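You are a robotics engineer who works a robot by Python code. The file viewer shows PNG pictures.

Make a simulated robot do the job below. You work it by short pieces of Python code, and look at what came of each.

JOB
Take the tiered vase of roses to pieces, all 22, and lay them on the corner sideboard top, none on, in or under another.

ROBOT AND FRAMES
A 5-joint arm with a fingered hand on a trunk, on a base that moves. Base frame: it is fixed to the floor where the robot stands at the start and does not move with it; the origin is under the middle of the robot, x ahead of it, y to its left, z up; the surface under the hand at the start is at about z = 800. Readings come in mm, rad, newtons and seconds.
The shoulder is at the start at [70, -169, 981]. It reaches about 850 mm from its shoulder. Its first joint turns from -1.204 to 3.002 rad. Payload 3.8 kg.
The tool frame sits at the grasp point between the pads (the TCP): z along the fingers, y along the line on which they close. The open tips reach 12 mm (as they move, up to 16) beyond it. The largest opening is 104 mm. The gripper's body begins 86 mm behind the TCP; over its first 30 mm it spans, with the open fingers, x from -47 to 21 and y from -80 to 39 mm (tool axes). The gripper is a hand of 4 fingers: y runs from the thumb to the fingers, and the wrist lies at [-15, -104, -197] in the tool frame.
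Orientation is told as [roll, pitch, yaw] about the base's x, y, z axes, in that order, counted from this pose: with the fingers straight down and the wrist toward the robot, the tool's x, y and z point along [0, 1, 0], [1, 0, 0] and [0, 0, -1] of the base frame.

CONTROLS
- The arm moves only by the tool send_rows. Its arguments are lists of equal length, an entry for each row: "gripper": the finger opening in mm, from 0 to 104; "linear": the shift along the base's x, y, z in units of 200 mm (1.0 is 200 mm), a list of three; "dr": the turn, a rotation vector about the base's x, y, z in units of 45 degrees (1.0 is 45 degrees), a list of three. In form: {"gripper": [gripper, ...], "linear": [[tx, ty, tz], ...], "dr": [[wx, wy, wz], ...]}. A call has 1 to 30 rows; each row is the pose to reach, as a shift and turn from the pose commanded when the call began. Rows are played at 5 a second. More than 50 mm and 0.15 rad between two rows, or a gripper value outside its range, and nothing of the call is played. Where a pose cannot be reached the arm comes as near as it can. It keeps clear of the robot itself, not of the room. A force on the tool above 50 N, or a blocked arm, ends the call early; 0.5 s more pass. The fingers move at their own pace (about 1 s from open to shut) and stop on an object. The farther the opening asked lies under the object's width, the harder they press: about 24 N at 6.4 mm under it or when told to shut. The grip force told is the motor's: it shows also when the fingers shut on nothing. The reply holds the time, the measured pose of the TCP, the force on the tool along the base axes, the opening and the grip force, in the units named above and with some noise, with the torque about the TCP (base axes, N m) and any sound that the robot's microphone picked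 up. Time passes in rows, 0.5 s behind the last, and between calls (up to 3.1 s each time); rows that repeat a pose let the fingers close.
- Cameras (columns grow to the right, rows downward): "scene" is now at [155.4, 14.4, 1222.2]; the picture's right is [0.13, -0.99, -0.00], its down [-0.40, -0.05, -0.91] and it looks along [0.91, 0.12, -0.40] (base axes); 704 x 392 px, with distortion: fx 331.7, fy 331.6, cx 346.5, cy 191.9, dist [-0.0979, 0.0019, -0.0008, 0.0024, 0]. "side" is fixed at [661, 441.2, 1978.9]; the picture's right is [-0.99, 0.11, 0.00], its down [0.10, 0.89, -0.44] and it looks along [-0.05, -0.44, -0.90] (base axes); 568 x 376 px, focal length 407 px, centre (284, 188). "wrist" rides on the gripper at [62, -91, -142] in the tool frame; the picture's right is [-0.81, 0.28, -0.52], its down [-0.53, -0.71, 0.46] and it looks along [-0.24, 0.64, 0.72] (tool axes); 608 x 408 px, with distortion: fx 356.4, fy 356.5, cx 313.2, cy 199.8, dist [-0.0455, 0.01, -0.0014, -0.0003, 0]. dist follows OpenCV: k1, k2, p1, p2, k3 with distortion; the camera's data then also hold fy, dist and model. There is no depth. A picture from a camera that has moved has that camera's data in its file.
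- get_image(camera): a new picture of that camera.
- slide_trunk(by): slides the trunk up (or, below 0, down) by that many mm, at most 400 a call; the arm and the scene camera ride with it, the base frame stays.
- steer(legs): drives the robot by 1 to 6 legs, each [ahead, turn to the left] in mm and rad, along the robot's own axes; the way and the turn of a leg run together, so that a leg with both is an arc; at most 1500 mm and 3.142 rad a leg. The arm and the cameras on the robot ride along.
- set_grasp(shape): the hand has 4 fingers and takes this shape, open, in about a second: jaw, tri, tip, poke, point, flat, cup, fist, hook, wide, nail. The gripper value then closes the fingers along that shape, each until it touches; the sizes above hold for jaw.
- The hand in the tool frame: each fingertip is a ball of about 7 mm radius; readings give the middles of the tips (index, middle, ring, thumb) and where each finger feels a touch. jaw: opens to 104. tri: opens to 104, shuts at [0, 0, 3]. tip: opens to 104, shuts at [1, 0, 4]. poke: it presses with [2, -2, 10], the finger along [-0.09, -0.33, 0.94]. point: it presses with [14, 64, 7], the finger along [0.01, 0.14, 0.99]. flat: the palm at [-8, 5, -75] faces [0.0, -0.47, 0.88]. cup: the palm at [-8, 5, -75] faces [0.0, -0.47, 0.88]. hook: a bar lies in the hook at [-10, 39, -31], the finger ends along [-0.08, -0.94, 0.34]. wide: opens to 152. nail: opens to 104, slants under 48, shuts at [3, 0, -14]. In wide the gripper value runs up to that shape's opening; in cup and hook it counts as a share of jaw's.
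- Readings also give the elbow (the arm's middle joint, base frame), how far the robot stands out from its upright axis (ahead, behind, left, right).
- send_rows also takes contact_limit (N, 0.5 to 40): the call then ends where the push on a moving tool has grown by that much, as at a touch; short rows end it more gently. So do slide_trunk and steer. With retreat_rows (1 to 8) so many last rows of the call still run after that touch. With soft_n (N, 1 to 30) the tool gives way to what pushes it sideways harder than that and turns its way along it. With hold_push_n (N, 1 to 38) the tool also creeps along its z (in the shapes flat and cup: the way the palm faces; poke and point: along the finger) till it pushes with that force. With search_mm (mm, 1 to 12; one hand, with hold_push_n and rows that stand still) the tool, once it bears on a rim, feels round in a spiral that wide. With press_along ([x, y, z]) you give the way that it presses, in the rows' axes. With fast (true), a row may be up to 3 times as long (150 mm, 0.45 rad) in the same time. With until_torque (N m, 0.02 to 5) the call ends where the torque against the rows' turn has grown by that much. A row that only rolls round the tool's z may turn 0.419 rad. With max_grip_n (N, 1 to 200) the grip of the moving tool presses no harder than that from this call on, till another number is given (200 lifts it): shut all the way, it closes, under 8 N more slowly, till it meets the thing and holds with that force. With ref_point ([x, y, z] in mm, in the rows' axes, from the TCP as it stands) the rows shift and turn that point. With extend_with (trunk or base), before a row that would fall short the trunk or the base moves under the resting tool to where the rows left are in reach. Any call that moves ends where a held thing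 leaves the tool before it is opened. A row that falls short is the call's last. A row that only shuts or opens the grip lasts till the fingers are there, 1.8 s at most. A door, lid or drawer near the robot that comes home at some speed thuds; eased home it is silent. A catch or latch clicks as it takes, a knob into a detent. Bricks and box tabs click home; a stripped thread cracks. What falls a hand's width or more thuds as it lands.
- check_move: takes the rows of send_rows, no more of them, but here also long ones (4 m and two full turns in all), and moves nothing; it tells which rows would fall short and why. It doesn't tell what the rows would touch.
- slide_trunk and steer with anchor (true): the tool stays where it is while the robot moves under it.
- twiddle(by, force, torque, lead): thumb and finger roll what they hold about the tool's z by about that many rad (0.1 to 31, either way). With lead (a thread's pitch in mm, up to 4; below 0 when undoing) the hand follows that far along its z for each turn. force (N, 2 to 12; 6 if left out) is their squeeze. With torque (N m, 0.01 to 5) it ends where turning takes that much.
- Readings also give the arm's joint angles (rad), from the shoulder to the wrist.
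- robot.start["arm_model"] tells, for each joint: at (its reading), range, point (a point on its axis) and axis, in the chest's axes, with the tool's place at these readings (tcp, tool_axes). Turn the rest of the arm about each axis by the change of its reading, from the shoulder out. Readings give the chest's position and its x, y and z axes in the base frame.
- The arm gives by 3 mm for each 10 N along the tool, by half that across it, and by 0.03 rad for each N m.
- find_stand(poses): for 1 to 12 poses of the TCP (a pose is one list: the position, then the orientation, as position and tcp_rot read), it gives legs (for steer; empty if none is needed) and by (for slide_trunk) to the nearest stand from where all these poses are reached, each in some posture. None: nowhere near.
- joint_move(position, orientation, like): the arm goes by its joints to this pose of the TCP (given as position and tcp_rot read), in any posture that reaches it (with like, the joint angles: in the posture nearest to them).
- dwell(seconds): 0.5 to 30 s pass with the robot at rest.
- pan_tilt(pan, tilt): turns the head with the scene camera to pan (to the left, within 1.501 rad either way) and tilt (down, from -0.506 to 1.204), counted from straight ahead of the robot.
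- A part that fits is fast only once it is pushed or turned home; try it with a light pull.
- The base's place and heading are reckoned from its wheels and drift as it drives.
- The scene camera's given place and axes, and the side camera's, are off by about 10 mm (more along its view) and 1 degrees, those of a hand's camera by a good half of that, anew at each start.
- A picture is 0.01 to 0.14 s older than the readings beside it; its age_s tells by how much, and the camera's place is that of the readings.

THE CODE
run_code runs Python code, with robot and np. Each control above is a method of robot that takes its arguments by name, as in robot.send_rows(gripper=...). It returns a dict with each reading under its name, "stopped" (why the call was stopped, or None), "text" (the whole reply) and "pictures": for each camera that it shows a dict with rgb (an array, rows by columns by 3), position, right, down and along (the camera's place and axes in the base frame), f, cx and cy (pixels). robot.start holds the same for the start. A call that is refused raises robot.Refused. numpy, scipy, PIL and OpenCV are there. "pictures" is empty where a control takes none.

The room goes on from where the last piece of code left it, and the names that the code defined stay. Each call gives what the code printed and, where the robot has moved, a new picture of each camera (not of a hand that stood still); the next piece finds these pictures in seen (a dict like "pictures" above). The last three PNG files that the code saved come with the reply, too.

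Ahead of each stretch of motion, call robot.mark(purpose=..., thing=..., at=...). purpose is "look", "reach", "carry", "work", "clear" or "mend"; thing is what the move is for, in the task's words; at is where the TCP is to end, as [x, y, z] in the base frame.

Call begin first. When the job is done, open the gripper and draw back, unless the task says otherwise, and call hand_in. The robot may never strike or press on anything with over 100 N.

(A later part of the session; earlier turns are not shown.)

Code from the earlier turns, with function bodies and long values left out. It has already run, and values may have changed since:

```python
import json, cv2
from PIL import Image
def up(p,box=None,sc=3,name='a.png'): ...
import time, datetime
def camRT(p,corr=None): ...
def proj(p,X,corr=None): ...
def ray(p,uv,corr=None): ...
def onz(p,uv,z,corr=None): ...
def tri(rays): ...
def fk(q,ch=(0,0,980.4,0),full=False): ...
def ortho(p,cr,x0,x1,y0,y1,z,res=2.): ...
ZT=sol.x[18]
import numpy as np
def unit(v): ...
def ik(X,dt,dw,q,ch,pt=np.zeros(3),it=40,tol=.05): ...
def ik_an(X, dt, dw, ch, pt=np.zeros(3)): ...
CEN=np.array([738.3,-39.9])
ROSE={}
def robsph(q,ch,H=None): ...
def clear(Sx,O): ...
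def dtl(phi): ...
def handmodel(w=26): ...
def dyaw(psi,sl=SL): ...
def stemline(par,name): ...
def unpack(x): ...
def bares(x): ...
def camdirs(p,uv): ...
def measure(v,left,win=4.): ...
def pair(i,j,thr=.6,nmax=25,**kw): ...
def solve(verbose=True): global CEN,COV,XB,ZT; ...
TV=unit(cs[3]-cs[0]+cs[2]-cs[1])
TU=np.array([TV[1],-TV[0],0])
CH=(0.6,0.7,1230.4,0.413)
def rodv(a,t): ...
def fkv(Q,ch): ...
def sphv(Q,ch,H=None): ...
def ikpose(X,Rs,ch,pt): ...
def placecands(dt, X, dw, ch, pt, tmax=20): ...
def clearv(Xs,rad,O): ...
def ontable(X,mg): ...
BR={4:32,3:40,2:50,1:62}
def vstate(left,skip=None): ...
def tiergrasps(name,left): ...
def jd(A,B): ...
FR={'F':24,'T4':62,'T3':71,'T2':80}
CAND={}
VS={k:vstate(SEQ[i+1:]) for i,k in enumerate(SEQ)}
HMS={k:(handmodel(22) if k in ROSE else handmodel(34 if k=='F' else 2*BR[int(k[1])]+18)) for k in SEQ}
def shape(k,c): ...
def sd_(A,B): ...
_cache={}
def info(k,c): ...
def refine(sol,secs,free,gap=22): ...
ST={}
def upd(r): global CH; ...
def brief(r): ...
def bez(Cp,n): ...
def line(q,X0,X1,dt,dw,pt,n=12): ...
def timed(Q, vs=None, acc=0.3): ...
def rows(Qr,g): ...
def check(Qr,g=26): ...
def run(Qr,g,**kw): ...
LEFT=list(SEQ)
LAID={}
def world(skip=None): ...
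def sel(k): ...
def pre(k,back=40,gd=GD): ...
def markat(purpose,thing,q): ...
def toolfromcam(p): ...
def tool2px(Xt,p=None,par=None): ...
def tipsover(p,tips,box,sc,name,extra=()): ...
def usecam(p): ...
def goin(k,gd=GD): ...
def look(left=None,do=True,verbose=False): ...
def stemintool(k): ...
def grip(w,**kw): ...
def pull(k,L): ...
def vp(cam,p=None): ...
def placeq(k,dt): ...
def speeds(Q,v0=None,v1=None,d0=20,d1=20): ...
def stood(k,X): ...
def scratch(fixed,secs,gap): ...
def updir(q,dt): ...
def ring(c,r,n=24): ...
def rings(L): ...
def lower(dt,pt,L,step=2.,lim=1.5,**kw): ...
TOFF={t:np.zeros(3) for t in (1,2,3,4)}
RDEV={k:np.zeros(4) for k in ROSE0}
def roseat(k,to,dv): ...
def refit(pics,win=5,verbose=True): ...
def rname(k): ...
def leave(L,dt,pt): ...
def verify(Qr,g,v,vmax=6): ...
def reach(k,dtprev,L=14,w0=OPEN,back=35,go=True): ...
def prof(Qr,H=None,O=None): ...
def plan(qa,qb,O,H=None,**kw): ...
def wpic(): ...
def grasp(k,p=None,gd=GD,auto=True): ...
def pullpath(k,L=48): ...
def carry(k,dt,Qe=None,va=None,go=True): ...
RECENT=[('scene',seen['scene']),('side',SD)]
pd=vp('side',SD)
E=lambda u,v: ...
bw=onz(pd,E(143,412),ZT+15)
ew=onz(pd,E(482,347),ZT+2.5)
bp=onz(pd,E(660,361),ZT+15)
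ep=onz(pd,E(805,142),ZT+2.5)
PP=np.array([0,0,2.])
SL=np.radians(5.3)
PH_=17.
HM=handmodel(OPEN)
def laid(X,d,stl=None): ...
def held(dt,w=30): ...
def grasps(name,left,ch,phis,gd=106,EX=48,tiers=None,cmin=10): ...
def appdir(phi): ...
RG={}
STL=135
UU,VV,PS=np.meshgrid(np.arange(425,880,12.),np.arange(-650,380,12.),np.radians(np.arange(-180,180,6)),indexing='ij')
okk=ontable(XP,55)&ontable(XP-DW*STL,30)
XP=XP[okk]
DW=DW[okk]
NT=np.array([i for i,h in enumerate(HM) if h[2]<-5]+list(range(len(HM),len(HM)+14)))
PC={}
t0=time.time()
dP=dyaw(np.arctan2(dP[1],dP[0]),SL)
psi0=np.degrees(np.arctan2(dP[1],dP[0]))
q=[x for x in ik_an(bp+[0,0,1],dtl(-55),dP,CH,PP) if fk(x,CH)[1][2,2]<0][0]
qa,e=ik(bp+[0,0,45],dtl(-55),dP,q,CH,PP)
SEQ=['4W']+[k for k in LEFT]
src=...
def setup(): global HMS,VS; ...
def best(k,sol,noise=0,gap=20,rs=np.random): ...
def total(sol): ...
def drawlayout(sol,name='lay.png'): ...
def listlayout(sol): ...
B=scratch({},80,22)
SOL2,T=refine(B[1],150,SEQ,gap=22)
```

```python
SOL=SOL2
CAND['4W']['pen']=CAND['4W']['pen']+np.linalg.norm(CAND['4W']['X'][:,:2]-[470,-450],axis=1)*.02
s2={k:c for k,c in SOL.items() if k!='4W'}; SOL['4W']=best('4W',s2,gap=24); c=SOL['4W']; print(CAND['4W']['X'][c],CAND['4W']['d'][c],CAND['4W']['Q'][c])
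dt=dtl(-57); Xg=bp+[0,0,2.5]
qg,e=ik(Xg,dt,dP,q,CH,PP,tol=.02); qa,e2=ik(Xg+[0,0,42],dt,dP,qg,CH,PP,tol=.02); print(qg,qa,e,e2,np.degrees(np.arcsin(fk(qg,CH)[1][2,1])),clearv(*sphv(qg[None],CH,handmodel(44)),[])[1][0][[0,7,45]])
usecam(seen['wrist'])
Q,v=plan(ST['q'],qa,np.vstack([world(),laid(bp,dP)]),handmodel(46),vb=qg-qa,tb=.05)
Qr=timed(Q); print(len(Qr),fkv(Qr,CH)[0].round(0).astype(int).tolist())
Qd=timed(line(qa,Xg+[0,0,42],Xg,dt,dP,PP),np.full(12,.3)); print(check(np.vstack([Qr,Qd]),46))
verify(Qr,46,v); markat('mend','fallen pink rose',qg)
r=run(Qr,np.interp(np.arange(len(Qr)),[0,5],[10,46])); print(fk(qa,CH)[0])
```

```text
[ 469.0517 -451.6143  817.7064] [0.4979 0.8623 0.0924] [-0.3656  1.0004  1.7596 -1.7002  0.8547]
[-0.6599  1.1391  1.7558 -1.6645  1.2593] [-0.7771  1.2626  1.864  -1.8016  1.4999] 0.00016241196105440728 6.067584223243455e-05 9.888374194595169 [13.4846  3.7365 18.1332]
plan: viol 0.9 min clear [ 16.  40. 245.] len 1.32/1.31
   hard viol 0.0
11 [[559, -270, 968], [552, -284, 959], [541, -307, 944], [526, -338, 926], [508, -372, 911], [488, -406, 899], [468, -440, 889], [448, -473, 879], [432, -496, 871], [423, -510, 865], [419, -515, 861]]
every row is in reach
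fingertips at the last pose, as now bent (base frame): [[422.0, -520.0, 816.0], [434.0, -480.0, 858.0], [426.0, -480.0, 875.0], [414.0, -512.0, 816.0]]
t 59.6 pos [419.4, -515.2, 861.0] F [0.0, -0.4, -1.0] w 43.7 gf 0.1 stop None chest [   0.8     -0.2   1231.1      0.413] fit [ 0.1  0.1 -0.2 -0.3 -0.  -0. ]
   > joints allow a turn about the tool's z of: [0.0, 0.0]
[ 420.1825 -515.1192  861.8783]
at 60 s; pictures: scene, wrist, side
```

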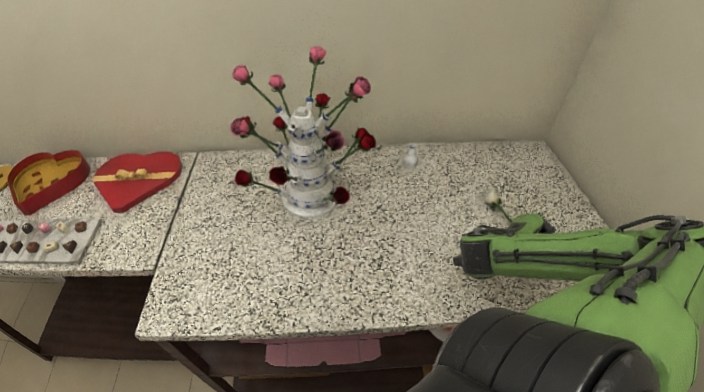

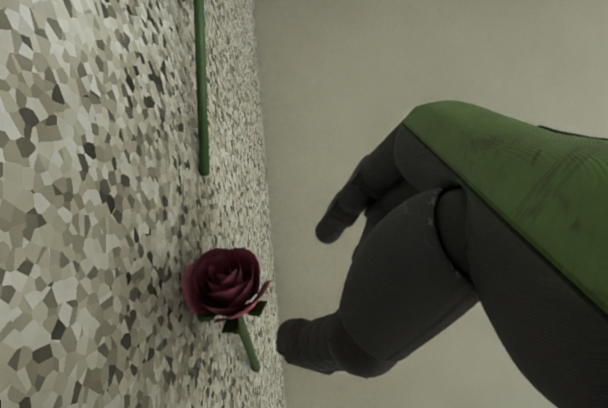

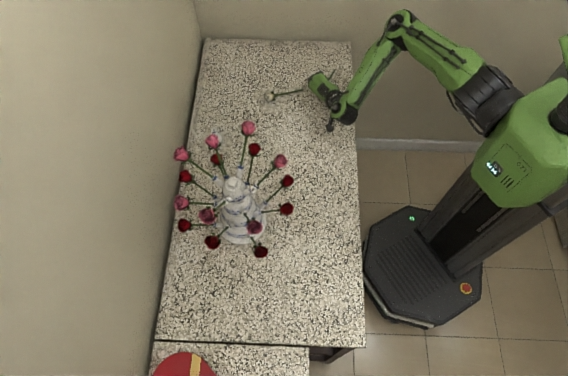

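```python
usecam(seen['wrist']); pw=vp('wrist')
def bloomover(p,X,d,box,sc,name,rad=15):
    im=np.array(up(p,box,sc,name)).astype(np.float32); im=(255*(im/255)**.55).astype(np.uint8); R,t=camRT(p)
    f=lambda Y:tuple(int(round(v)) for v in (proj(p,Y)+.5-box[:2])*sc)
    cv2.circle(im,f(X),int(rad*p['f']/((X-t)@R[2])*sc),(0,255,255),1); cv2.line(im,f(X+d*15),f(X-d*132),(255,255,0),1); cv2.circle(im,f(X),3,(0,255,255),-1)
    Image.fromarray(im).save(name)
bloomover(pw,bp,dP,np.array((160,220,320,400)),5,'w.png')
Bt=tri([ray(pw,(224,284)),ray(pd,E(660,361))]); print(Bt,bp,onz(pw,(224,284),ZT+15))
Et=tri([ray(pw,(255,368)),ray(pd,E(805,142))]); print(Et,ep, 'white end',tri([ray(pw,(205,173)),ray(pd,E(482,347))]))
```

```text
Traceback (most recent call last):
  File "code60", line 8, in <module>
    bloomover(pw,bp,dP,np.array((160,220,320,400)),5,'w.png')
    ~~~~~~~~~^^^^^^^^^^^^^^^^^^^^^^^^^^^^^^^^^^^^^^^^^^^^^^^^
  File "code60", line 4, in bloomover
    im=np.array(up(p,box,sc,name)).astype(np.float32); im=(255*(im/255)**.55).astype(np.uint8); R,t=camRT(p)
                ~~^^^^^^^^^^^^^^^
  File "code1", line 11, in up
    if box: im=im.crop(box)
       ^^^
ValueError: The truth value of an array with more than one element is ambiguous. Use a.any() or a.all()
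at 60 s; pictures: none, as the robot has not moved
```

```python
bloomover(pw,bp,dP,(160,220,320,400),5,'w.png')
Bt=tri([ray(pw,(224,284)),ray(pd,E(660,361))]); print(Bt,bp,onz(pw,(224,284),ZT+15))
Et=tri([ray(pw,(255,368)),ray(pd,E(805,142))]); print(Et,ep, 'white end',tri([ray(pw,(205,173)),ray(pd,E(482,347))]))
```

```text
[ 419.2935 -516.2075  815.6626] [ 418.9111 -516.2359  815.7064] [ 419.694  -515.8015  815.7064]
[ 345.6411 -626.5973  800.6354] [ 345.716  -624.1004  803.2064] white end [ 481.1837 -539.4866  803.4184]
at 60 s; pictures: w.png
```

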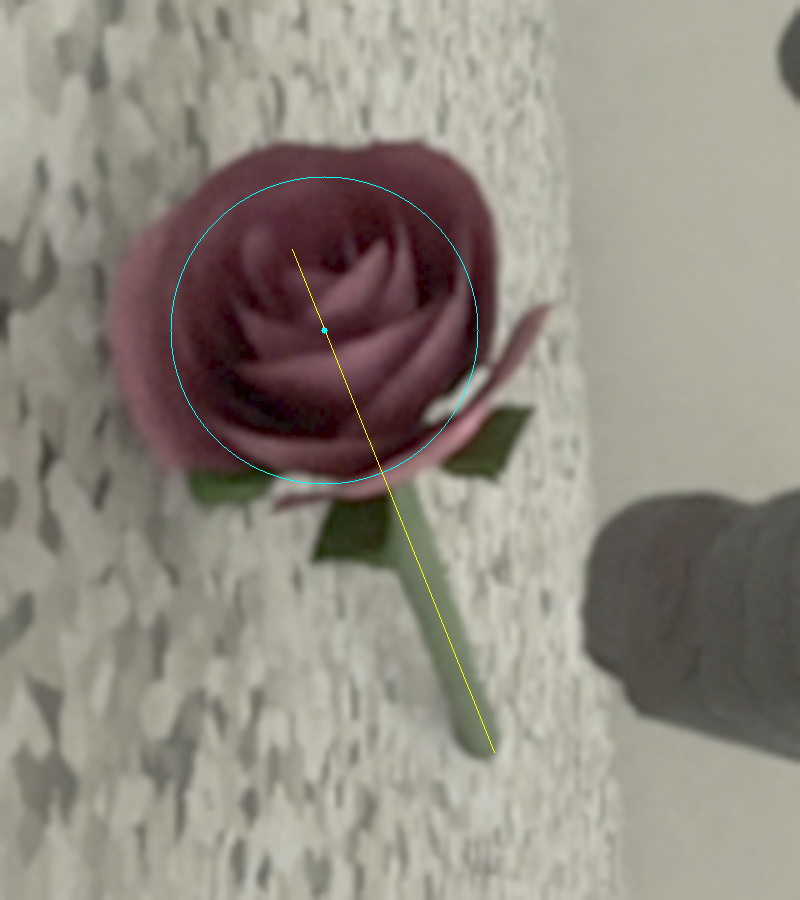

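```python
Xg=np.array([419.3,-516.1,ZT+16.5])
t_,R_=fk(ST['q'],CH)
Qd=timed(line(ST['q'],t_+R_@PP,Xg,dt,dP,PP),np.full(12,.3),acc=.12)
r=run(Qd,46); print(fk(Qd[-1],CH)[0])
r=grip(0,max_grip_n=4)
```

```text
t 61.5 pos [420.8, -514.7, 820.1] F [0.6, 0.1, 0.1] w 43.7 gf 0.1 stop None chest [   0.7     -0.2   1231.1      0.413] fit [ 0.   0.  -0.  -0.1 -0.   0. ]
   > joints allow a turn about the tool's z of: [0.0, 0.0]
[ 419.9325 -514.6986  818.431 ]
t 62.8 pos [420.6, -514.7, 820.3] F [0.3, 0.3, -0.4] w 26.7 gf 3.6 stop None chest [   0.7     -0.    1231.1      0.413] fit [-0.  -0.   0.   0.1  0.  -0. ]
   > mean force: [-0.1, -0.01, -0.11]
   > touch: [[0.4, 15.6, 4.2], -, -, [0.1, -18.2, 2.3]]
   > joints allow a turn about the tool's z of: [0.0, 0.0]
   tips [-0.6, 21.4, 4.0] [-0.5, -23.8, 2.4]
at 63 s; pictures: scene, wrist, side
```

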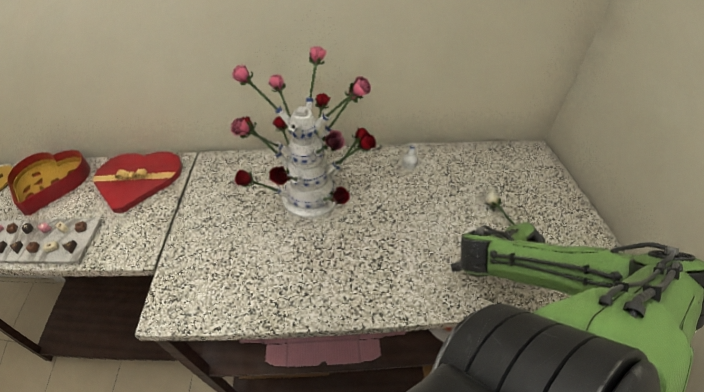

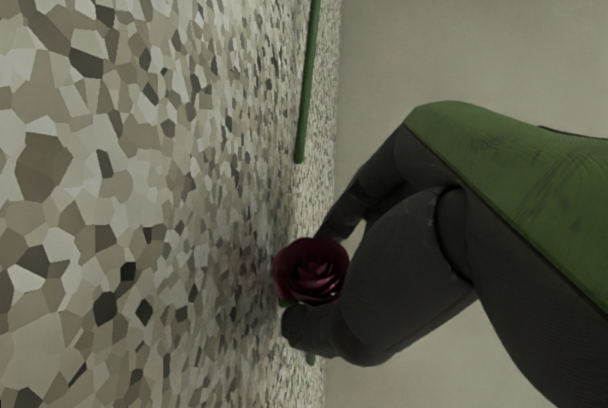

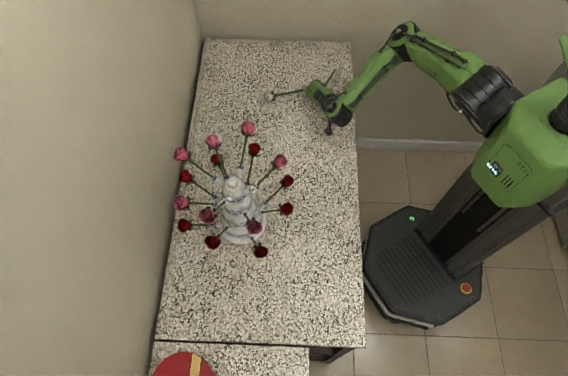

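```python
usecam(seen['wrist']); print((ST['t']+ST['R']@PP)-[0,0,ZT])
PH_=18.5
q,qu,X,d=placeq('4W',dt); Q0_=leave(12,dt,PP)
Q,v=plan(Q0_[-1],q,world(),held(dt),va=Q0_[-1]-Q0_[-2],vb=q-qu,ta=.12,tb=.15)
Q=np.vstack([Q0_,Q[1:]]); Qr=timed(Q,speeds(Q,.3,.2,d0=10,d1=8)); print(fkv(Qr,CH)[0].round(0).astype(int).tolist()); prof(Qr,held(dt))
verify(Qr,0,v); markat('mend','fallen pink rose',q); r=run(Qr,0); LAID['4W']=laid(X,d); print(r['fingertips'])
```

```text
[ 419.3645 -514.9256   18.8096]
plan: viol 0.5 min clear [  4.   3. 143.] len 0.80/0.72
   hard viol 0.0
[[420, -513, 825], [420, -513, 834], [431, -507, 849], [443, -497, 861], [456, -481, 855], [463, -464, 839], [467, -455, 830], [469, -451, 825], [470, -450, 820]]
obj [-3, 6, 24, 40, 39, 37, 42, 45, 45] sph [54, 55, 55, 56, 56, 56, 56, 56, 51]
table [8, 18, 33, 44, 38, 22, 13, 8, 3]
wall [143, 143, 151, 161, 179, 196, 205, 208, 210]
t 65.0 pos [468.7, -451.2, 819.3] F [0.9, 0.1, 2.4] w 25.7 gf 4.0 stop None chest [   0.6     -0.    1231.1      0.413] fit [ 0.  0. -0. -0. -0. -0.]
   > touch: [[1.0, 16.8, 3.8], -, -, [-1.0, -17.4, 1.2]]
   > joints allow a turn about the tool's z of: [0.0, 0.0]
[[-0.6, 21.1, 5.4], [-7.5, -3.1, -55.0], [-25.2, -5.9, -62.3], [-2.1, -23.6, 3.4]]
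at 65 s; pictures: scene, wrist, side
```

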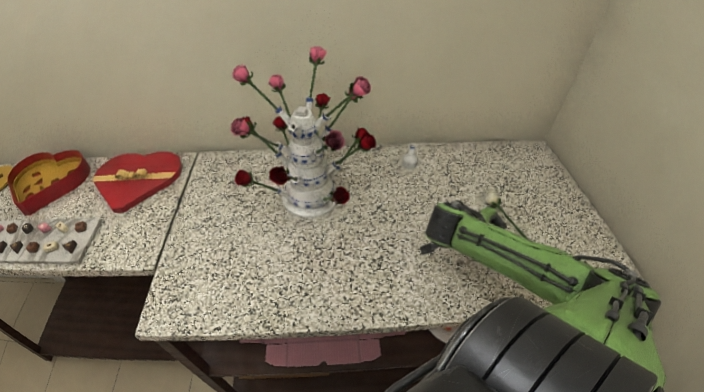

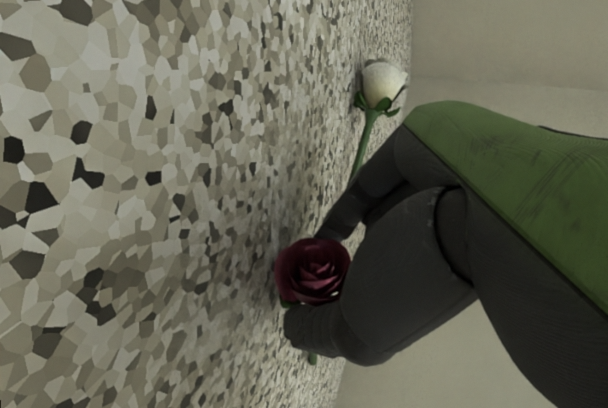

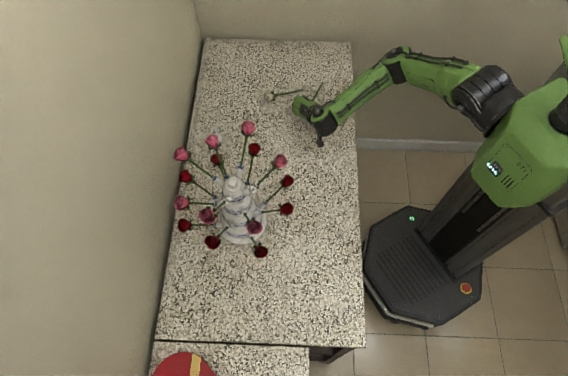

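```python
ROSE['4W']=roseat('4W',TOFF[4],np.zeros(4)); GD=104.5; PH_=17.5; OPEN=46; PP=np.array([-.3,0,2.5])
SEQ.remove('4W')
src='''
def release(k,w=None):
    markat('clear',rname(k),ST['q']); r=grip(w or OPEN-2); return r
def pre(k,back=38):
    g=sel(k); m,sd=ROSE[k]; X=m+sd*GD; dt=dtl(g['phi'])
    qa,e=ik(X,dt,sd,g['qa'],CH,PP+appdir(g['phi'])*back); q,e2=ik(X,dt,sd,g['q'],CH,PP); assert max(e,e2)<.3
    return qa,q
def reach(k,dtprev,L=20,w0=None,back=38,go=True):
    w0=w0 or OPEN-2
    Q0_=leave(L,dtprev,PP); qa,qg=pre(k,back)
    Q,v=plan(Q0_[-1],qa,world(),handmodel(max(w0,OPEN)),va=Q0_[-1]-Q0_[-2],vb=qg-qa,ta=.1,tb=.08,M=36)
    Q=np.vstack([Q0_,Q[1:]]); Qr=timed(Q,speeds(Q,.4,None,d0=L-5)); print(len(Qr),fkv(Qr,CH)[0].round(0).astype(int).tolist()[::2])
    if not go: return Qr
    verify(Qr,OPEN,v); markat('reach',rname(k),qg)
    r=run(Qr,np.interp(np.arange(len(Qr)),[4,10],[w0,OPEN])); print('aim',fk(qa,CH)[0].round(1)); return r
'''
exec(src)
r=release('4W'); p=wpic(); usecam(p); up(p,None,1,'w.png')
r=reach('4S',dt)
```

```text
t 66.5 pos [468.6, -451.4, 819.1] F [-0.8, -0.3, -0.2] w 44.0 gf 0.1 stop None chest [   0.8     -0.1   1231.1      0.413] fit [ 0.  0. -0. -0. -0. -0.]
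   > mean force: [0.13, -0.54, 0.55]
   > joints allow a turn about the tool's z of: [0.0, 0.0]
   tips [-0.1, 29.1, 4.3] [-0.1, -30.7, 3.0]
plan: viol 1.6 min clear [  5.  27. 236.] len 2.03/1.78
   hard viol 0.0
16 [[471, -452, 824], [485, -431, 859], [527, -381, 914], [567, -337, 978], [600, -296, 1047], [624, -252, 1119], [641, -193, 1179], [658, -146, 1173]]
t 70.0 pos [659.9, -146.7, 1167.6] F [0.1, 0.0, 0.3] w 45.4 gf 0.1 stop None chest [   0.8     -0.3   1231.1      0.413] fit [-0.  -0.1  0.   0.1  0.1  0.2]
   > joints allow a turn about the tool's z of: [0.0, 0.0]
aim [ 662.  -146.3 1166.5]
at 70 s; pictures: scene, wrist, side, w.png
```

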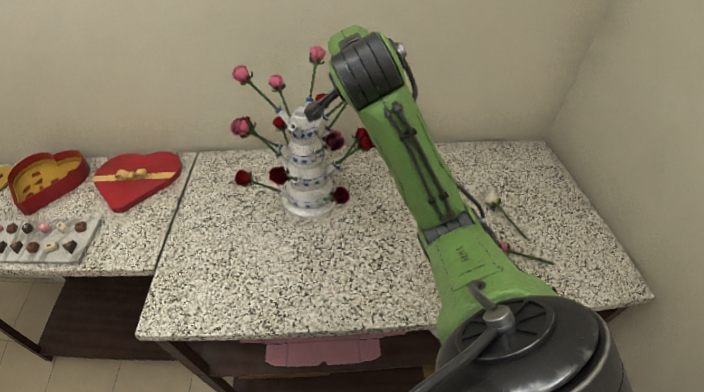

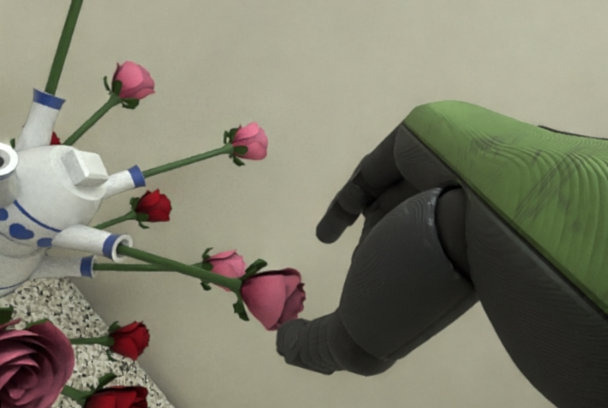

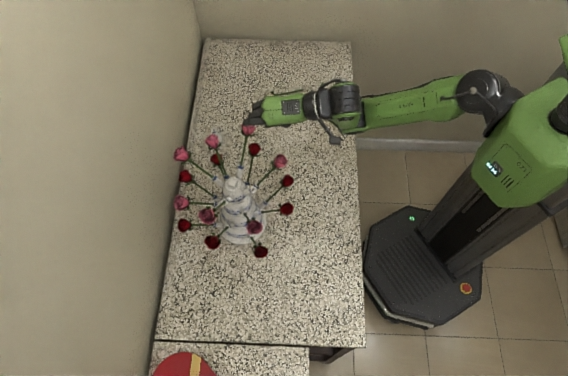

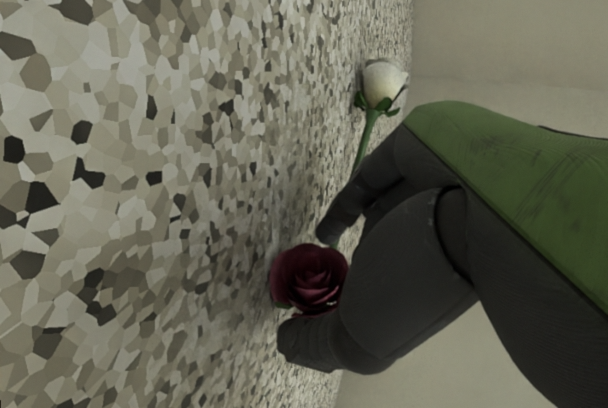

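```python
t_,R_=toolfromcam(p); print('lean',np.degrees(np.arcsin(R_[2,1])),'heights',((handmodel(44)[:,:3]@R_.T+t_)[:,2]-ZT-handmodel(44)[:,3])[[0,7,8,45]], 'cam centre',p['position'][2]-ZT)
pe=refit(RECENT+[('wrist',seen['wrist'])]); m,sd=ROSE['4S']
bloomover(vp('wrist'),m+sd*GD,sd,(100,220,360,360),4,'w.png')
up(seen['side'],(300,80,380,160),9,'d.png')
```

```text
lean -3.365559989564949 heights [ 4.8162  8.6826 14.3959 40.2066] cam centre 61.7935622785709
tiers {1: [0.2, -0.1, -0.1], 2: [0.6, -0.3, -0.2], 3: [-0.0, 0.1, 0.3], 4: [-0.2, -0.2, 0.4]} view err [[0.1, -0.1, 0.2], [-0.1, 0.0, -0.0], [-0.2, 0.1, -0.1]] rms 0.32
seen [' 4S 4N 4E 3SW 3NW 3SE 3NE 2S 2N 1NW 1SE 1NE', ' 4S 4E 3SW 3NE 2S 2E 1NE', ' 4S 4N 4E 3SE 3NE 2E 1SE']
at 70 s; pictures: w.png, d.png
```

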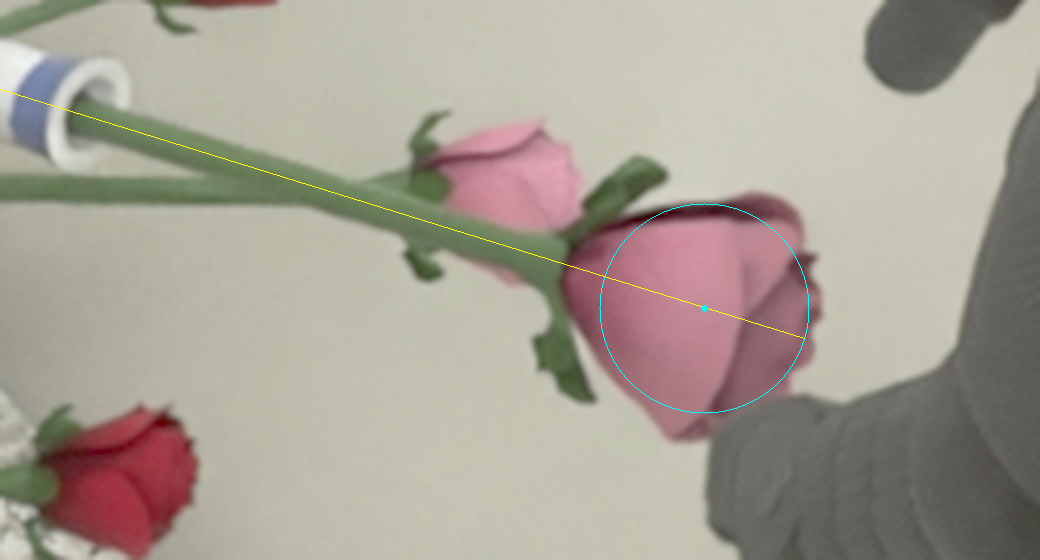

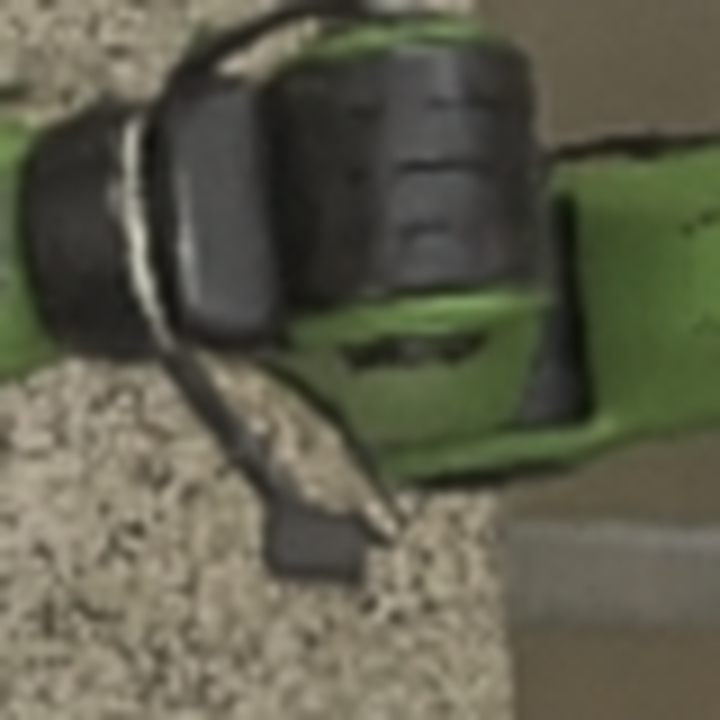

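```python
src='''
def touches(r):
    import re
    l=[x for x in r['text'].split('\\n') if x.startswith('touch')]
    return [np.array(eval(x)) for x in re.findall(r'\\[[-0-9., ]+\\]',l[0])] if l else []
def grasp(k,p=None):
    p=p or seen['wrist']; pe=refit(RECENT+[('wrist',p)],verbose=False); usecam(p); ST['t']=ST['t']+pe[-1]
    print('tiers',{t:(TOFF[t]*[1,1,57.3]).round(1).tolist() for t in TOFF},'dev',RDEV[k].round(1))
    Qr,qg=goin(k,GD); markat('reach',rname(k),qg)
    Qr=np.vstack([Qr,Qr[-1:],Qr[-1:]]); r=run(Qr,[OPEN]*(len(Qr)-1)+[0],max_grip_n=4)
    ST['pg']=wpic(); usecam(ST['pg']); m,sd=ROSE[k]; print('bloom in tool',(ST['R'].T@(m+sd*GD-ST['t'])).round(1),'tips',r['fingertips'][0],r['fingertips'][3])
    assert len(touches(r))==2 and 22<r['gripper_width']<33,'grip'
    return r
'''
exec(src)
r=grasp('4S')
```

```text
tiers {1: [0.2, -0.1, -0.1], 2: [0.6, -0.3, -0.2], 3: [-0.0, 0.1, 0.3], 4: [-0.2, -0.1, 0.4]} dev [-0.   0.   0.3 -0.1]
t 72.5 pos [681.9, -161.0, 1136.7] F [0.3, -0.7, -0.3] w 32.5 gf 3.9 stop None chest [   0.8     -0.1   1231.1      0.413] fit [-0.  -0.1  0.   0.1  0.1  0.2]
   > mean force: [0.0, 0.2, 0.11]
   > touch: [[-0.2, 18.6, 3.0], -, -, [-1.6, -17.6, 3.3]]
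   > joints allow a turn about the tool's z of: [0.0, 0.0]
bloom in tool [-0.   0.2  2.1] tips [1.8, 22.2, 3.4] [-0.2, -24.3, 3.7]
at 72 s; pictures: scene, wrist, side
```

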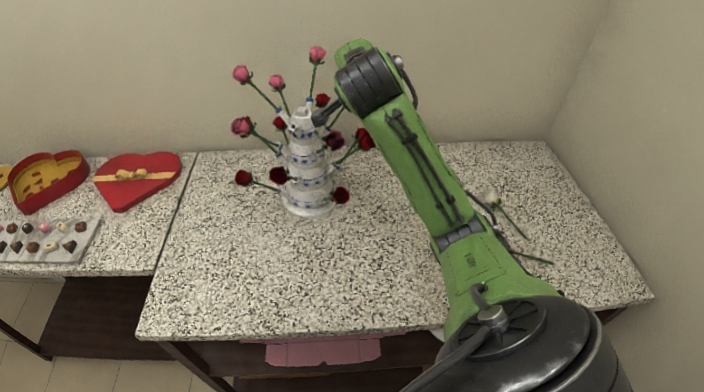

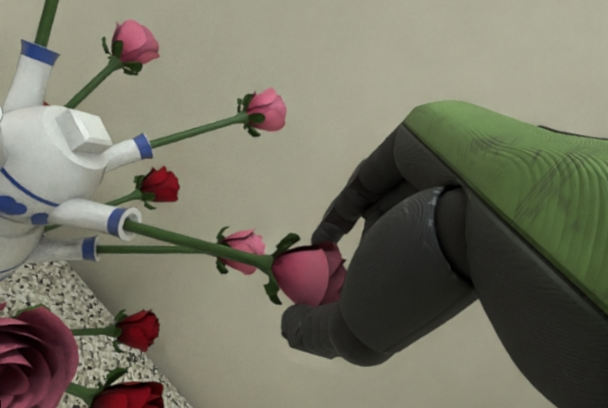

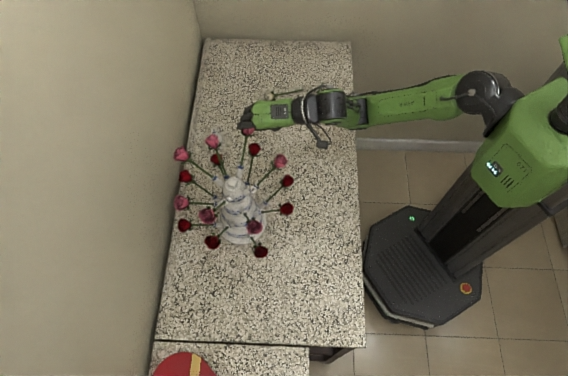

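```python
Qe,dt=pullpath('4S',48)
Qr=timed(Qe,np.full(len(Qe),.22),acc=.1); print(len(Qr))
markat('carry',rname('4S'),CAND['4S']['Q'][SOL['4S']])
r=run(Qr,0); print(r['fingertips'])
p=wpic(); usecam(p); bloomover(vp('wrist',p),ST['t']+ST['R']@PP,ST['R']@dt,(60,170,380,360),3.5,'w.png')
```

```text
10
t 74.8 pos [668.8, -189.3, 1174.4] F [-0.1, 0.5, 0.1] w 31.6 gf 3.6 stop None chest [   0.8     -0.    1231.1      0.413] fit [-0.1 -0.3 -0.   0.4  0.   0.6]
   > touch: [[-0.7, 17.9, 2.9], -, -, [-2.6, -17.4, 2.5]]
   > joints allow a turn about the tool's z of: [0.0, 0.0]
[[0.3, 22.4, 4.9], [-8.7, -2.3, -54.6], [-25.0, -5.8, -62.1], [-0.1, -23.0, 3.2]]
at 75 s; pictures: scene, wrist, side, w.png
```

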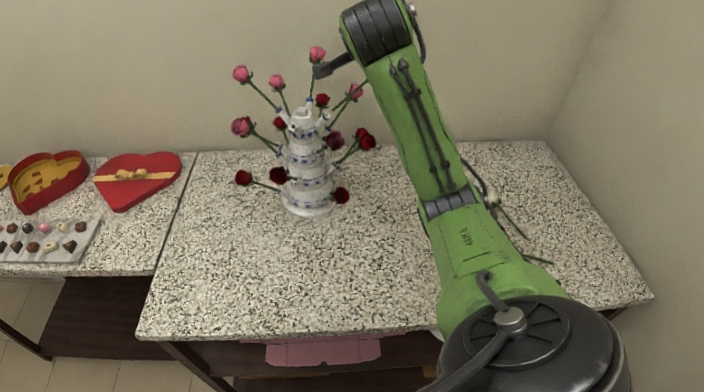

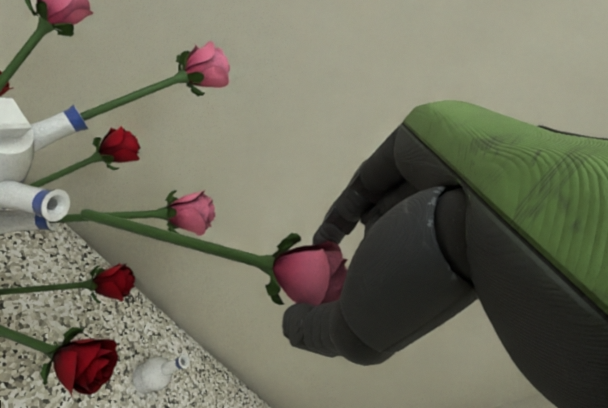

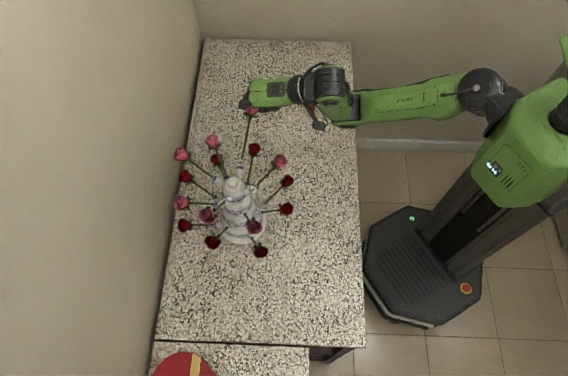

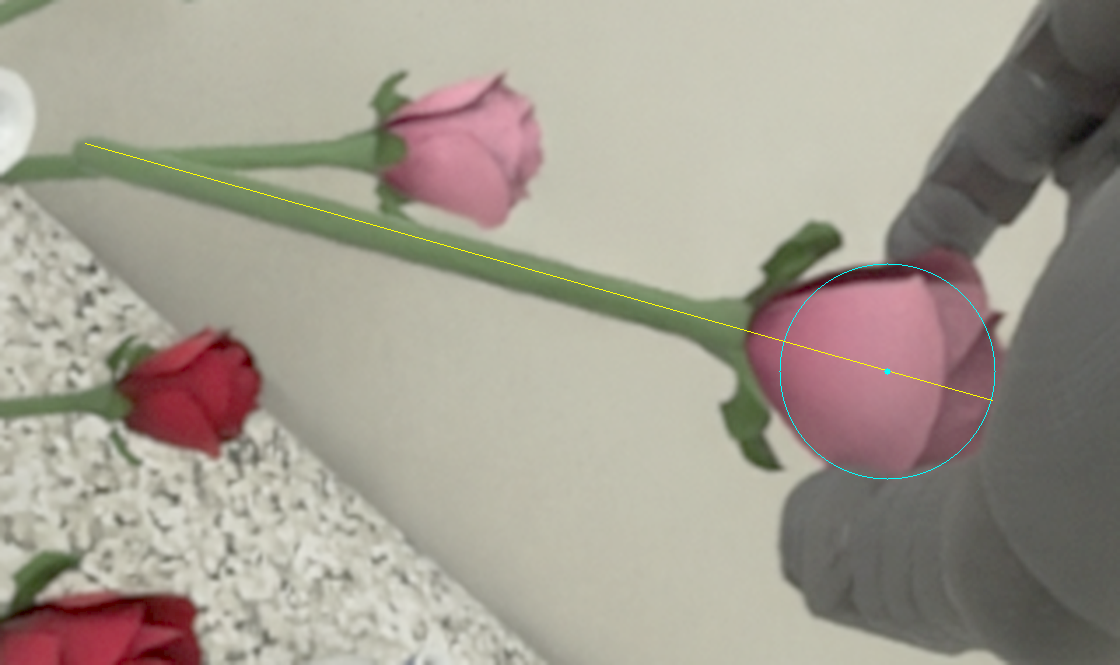

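```python
src='''
def carry(k,dt,Qe=None,va=None,go=True,**kw):
    if k in LEFT: LEFT.remove(k)
    q,qu,X,d=placeq(k,dt); q0=ST['q'] if Qe is None else Qe[-1]
    Q,v=plan(q0,q,world(),held(dt),va=va if Qe is None else Qe[-1]-Qe[-2],vb=q-qu,M=34,ta=.06,tb=.15)
    if Qe is not None:
        Q=np.vstack([Qe,Q[1:]]); vs=speeds(Q,.25,.22,d0=34,d1=8)
    else: vs=speeds(Q,None,.22,d1=8)
    Qr=timed(Q,vs); print(len(Qr),fkv(Qr,CH)[0].round(0).astype(int).tolist()[::2],'lean',np.degrees(np.arcsin(fk(q,CH)[1][2,1])).round(0))
    if not go: return Qr
    verify(Qr,0,v); markat('carry',rname(k),q); r=run(Qr,0,**kw); LAID[k]=laid(X,d); ST['dt']=dt
    print('pinch height',((ST['t']+ST['R']@PP)[2]-ZT).round(1),'tips',r['fingertips'][0],r['fingertips'][3]); return r
'''
exec(src)
r=carry('4S',dt,va=Qe[-1]-Qe[-2],max_grip_n=3)
p=wpic(); usecam(p); bloomover(vp('wrist',p),ST['t']+ST['R']@PP,ST['R']@dt,(60,170,380,360),3.5,'w.png')
```

```text
plan: viol 2.9 min clear [  9.   2. 225.] len 2.02/1.52
   hard viol 0.0
16 [[667, -184, 1178], [655, -141, 1184], [617, -73, 1152], [573, -31, 1091], [535, -8, 1018], [516, 5, 936], [537, 9, 859], [552, 8, 827]] lean -7.0
t 78.6 pos [551.2, 8.2, 820.5] F [-0.3, 0.0, 1.2] w 29.6 gf 3.2 stop None chest [   0.6     -0.    1231.1      0.413] fit [-0.1  0.3 -0.  -0.6 -0.3 -0.4]
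   > touch: [[-0.7, 19.1, 2.9], -, -, [-1.9, -16.6, 3.1]]
   > joints allow a turn about the tool's z of: [0.0, 0.0]
pinch height 17.4 tips [0.3, 22.4, 4.9] [-0.1, -23.0, 3.2]
at 79 s; pictures: scene, wrist, side, w.png
```

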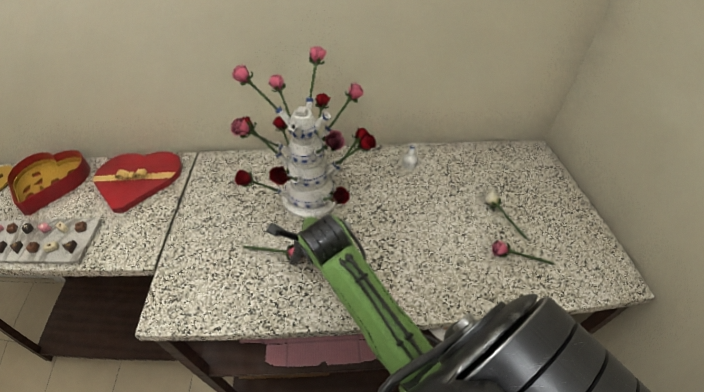

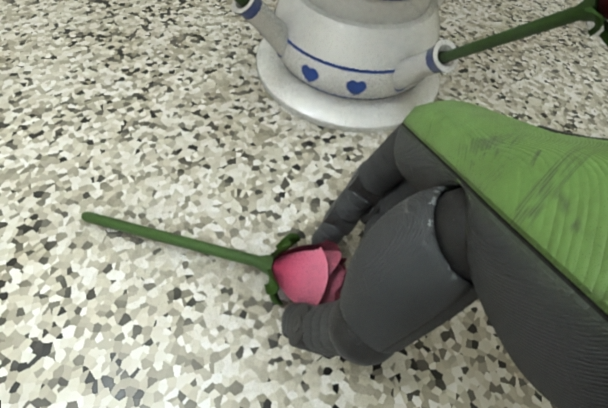

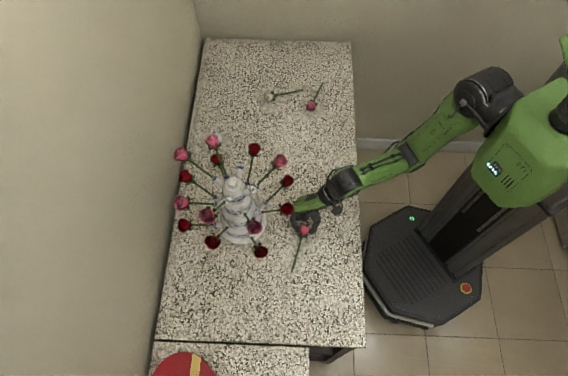

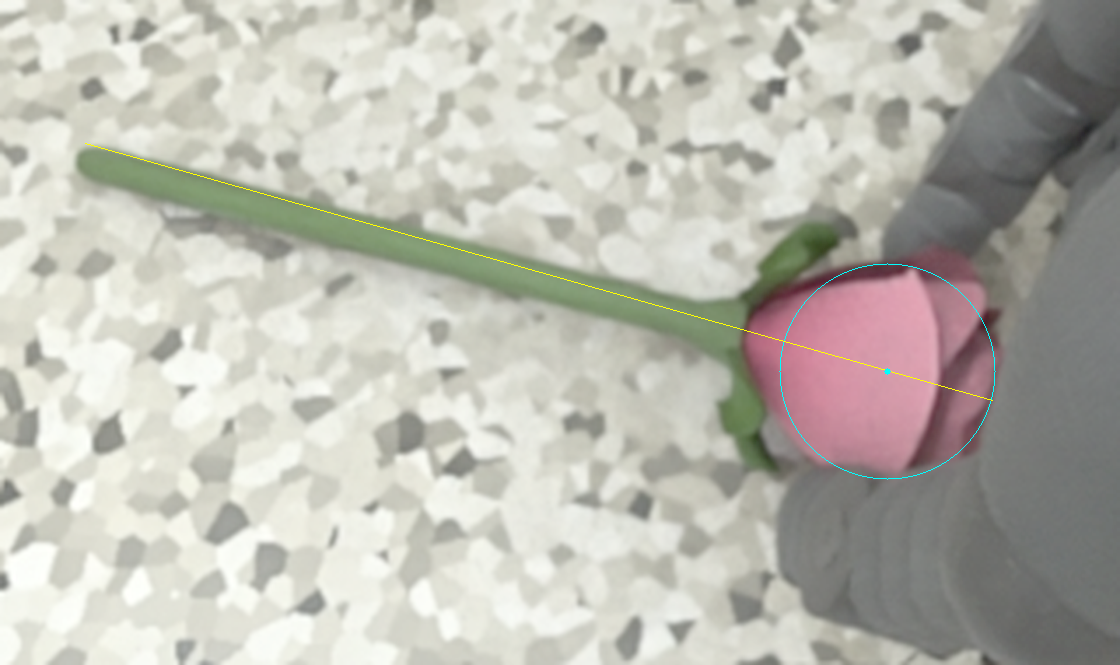

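```python
GD=107; STL=137
src='''
def pics(): return [(c,robot.get_image(camera=c)['pictures'][c]) for c in ('scene','side')]
def finish(k,nxt):
    global RECENT
    dt=ST['dt']; r=release(k); p=wpic(); ST['prel']=p; usecam(p); RECENT=pics(); refit(RECENT,verbose=False); SEQ.remove(k)
    if nxt: return reach(nxt,dt)
def cycle(k,nxt):
    grasp(k); Qe,dt=pullpath(k,46); r=carry(k,dt,Qe,max_grip_n=3.5)
    assert len(touches(r))==2 and r['gripper_width']>22,'lost'
    return finish(k,nxt)
'''
exec(src)
r=finish('4S','4N')
```

```text
t 80.0 pos [551.2, 8.1, 820.4] F [0.2, -0.2, -0.1] w 42.0 gf 0.1 stop None chest [   0.7     -0.    1231.1      0.413] fit [-0.1  0.3 -0.  -0.6 -0.3 -0.4]
   > mean force: [0.05, 0.03, 0.1]
   > joints allow a turn about the tool's z of: [0.0, 0.0]
   tips [0.0, 29.3, 4.2] [0.2, -30.3, 3.3]
plan: viol 3.5 min clear [  8.  28. 159.] len 1.81/1.02
   hard viol 0.1
15 [[553, 7, 829], [541, 26, 872], [520, 59, 947], [537, 70, 1029], [601, 61, 1086], [675, 45, 1128], [745, 33, 1154], [768, 40, 1152]]
t 83.5 pos [768.4, 41.1, 1150.1] F [-0.5, -0.3, -1.4] w 42.9 gf 0.1 stop None chest [   0.7     -0.1   1231.1      0.413] fit [ 0.  -0.1  0.   0.   0.1  0.3]
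   > joints allow a turn about the tool's z of: [0.0, 0.0]
aim [ 767.7   40.2 1152.1]
at 83 s; pictures: scene, wrist, side
```

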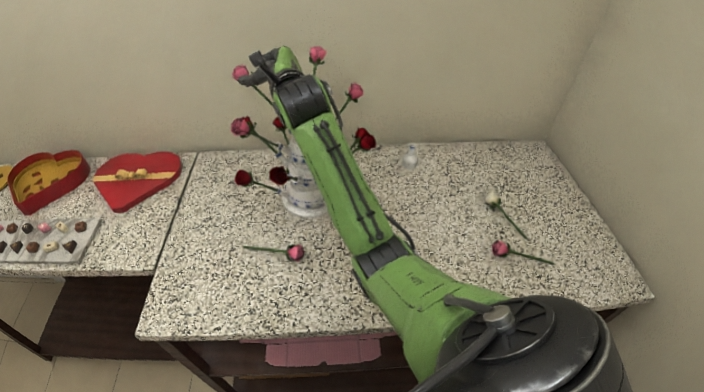

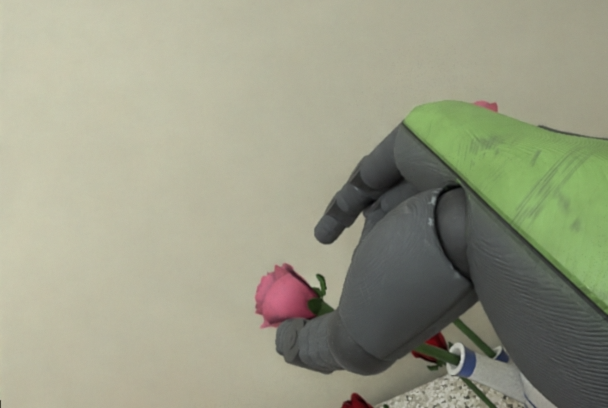

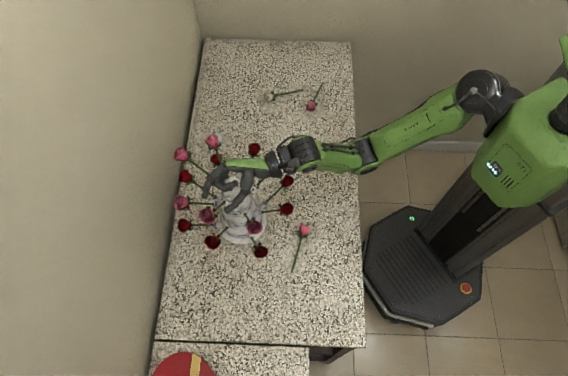

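```python
r=cycle('4N','4E')
```

```text
tiers {1: [0.2, -0.2, -0.2], 2: [0.5, -0.1, -0.2], 3: [-0.2, -0.2, 0.4], 4: [-0.5, -0.2, 0.6]} dev [ 0.   0.  -0.  -0.1]
t 86.0 pos [793.8, 65.9, 1138.8] F [1.1, 0.2, 0.7] w 33.5 gf 3.1 stop None chest [   0.8      0.2   1231.1      0.413] fit [ 0.  -0.   0.   0.   0.   0.2]
   > mean force: [0.17, 0.01, -0.02]
   > touch: [[1.7, 16.8, 2.7], -, -, [1.7, -20.0, 5.0]]
   > joints allow a turn about the tool's z of: [0.0, 0.0]
bloom in tool [-1.1 -1.2  3.8] tips [-0.1, 21.9, 3.9] [0.5, -26.2, 3.7]
Traceback (most recent call last):
  File "code70", line 2, in <module>
    r=cycle('4N','4E')
AssertionError: grip
at 86 s; pictures: scene, wrist, side
```

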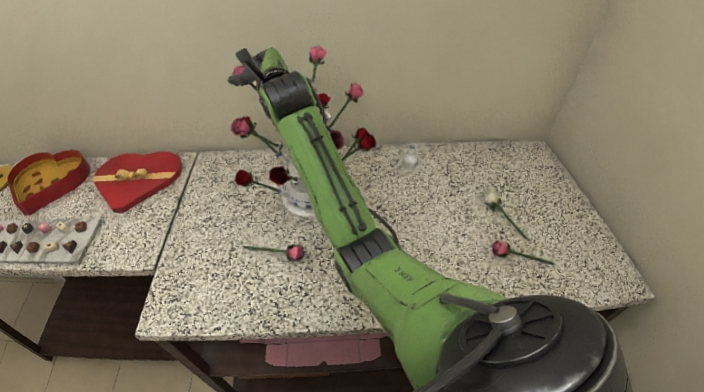

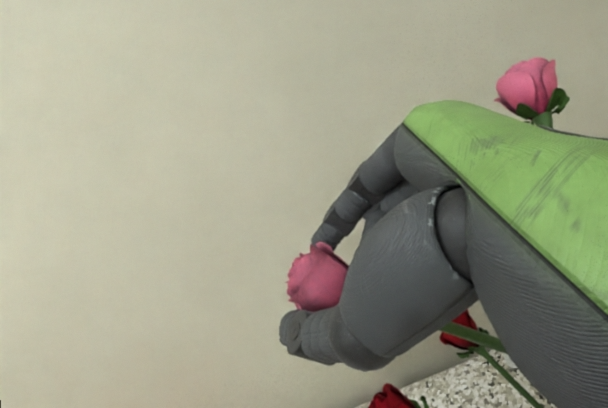

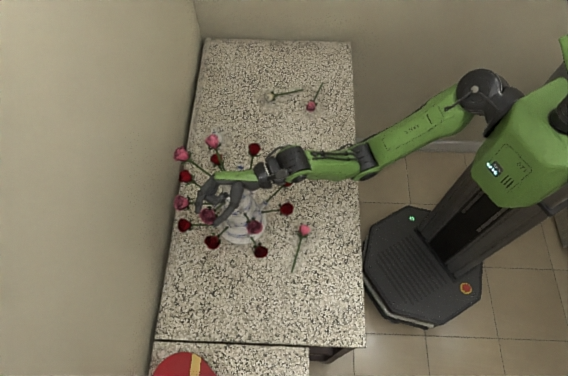

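```python
PH_=18.; GD=106; OPEN=48
src='''
def grasp(k,p=None):
    p=p or seen['wrist']; pe=refit(RECENT+[('wrist',p)],verbose=False); usecam(p); ST['t']=ST['t']+pe[-1]
    print('tiers',{t:(TOFF[t]*[1,1,57.3]).round(1).tolist() for t in TOFF},'dev',RDEV[k].round(1))
    Qr,qg=goin(k,GD); markat('reach',rname(k),qg)
    Qr=np.vstack([Qr,Qr[-1:],Qr[-1:]]); r=run(Qr,[OPEN]*(len(Qr)-1)+[0],max_grip_n=4)
    ST['pg']=wpic(); usecam(ST['pg']); m,sd=ROSE[k]; print('bloom in tool',(ST['R'].T@(m+sd*GD-ST['t'])).round(1),'tips',r['fingertips'][0],r['fingertips'][3])
    assert len(touches(r))==2 and 23<r['gripper_width']<38,'grip'
    return r
def rest(k,nxt):
    Qe,dt=pullpath(k,46); r=carry(k,dt,Qe,max_grip_n=3.5)
    assert len(touches(r))==2 and r['gripper_width']>22,'lost'
    return finish(k,nxt)
def cycle(k,nxt):
    grasp(k); return rest(k,nxt)
'''
exec(src)
r=rest('4N','4E')
```

```text
plan: viol 5.2 min clear [  8.   2. 136.] len 1.81/1.36
   hard viol 0.0
20 [[794, 68, 1146], [800, 81, 1161], [794, 98, 1183], [723, 123, 1193], [655, 154, 1156], [613, 178, 1087], [577, 186, 1010], [540, 176, 934], [509, 156, 864], [503, 150, 827]] lean -11.0
would fall short: row 16, 17, 18, 19, 20 (row 16: the arm would meet the robot's body; short by 38.0 mm and 0.105 rad; another posture of the arm reaches the last pose; with extend_with the robot looks for a place from which the rows are in reach)
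fingertips at the last pose, as now bent (base frame): [[524.0, 153.0, 811.0], [507.0, 121.0, 861.0], [505.0, 103.0, 862.0], [477.0, 152.0, 822.0]]
Traceback (most recent call last):
  File "code71", line 20, in <module>
    r=rest('4N','4E')
RuntimeError: check
at 86 s; pictures: scene, wrist, side
```

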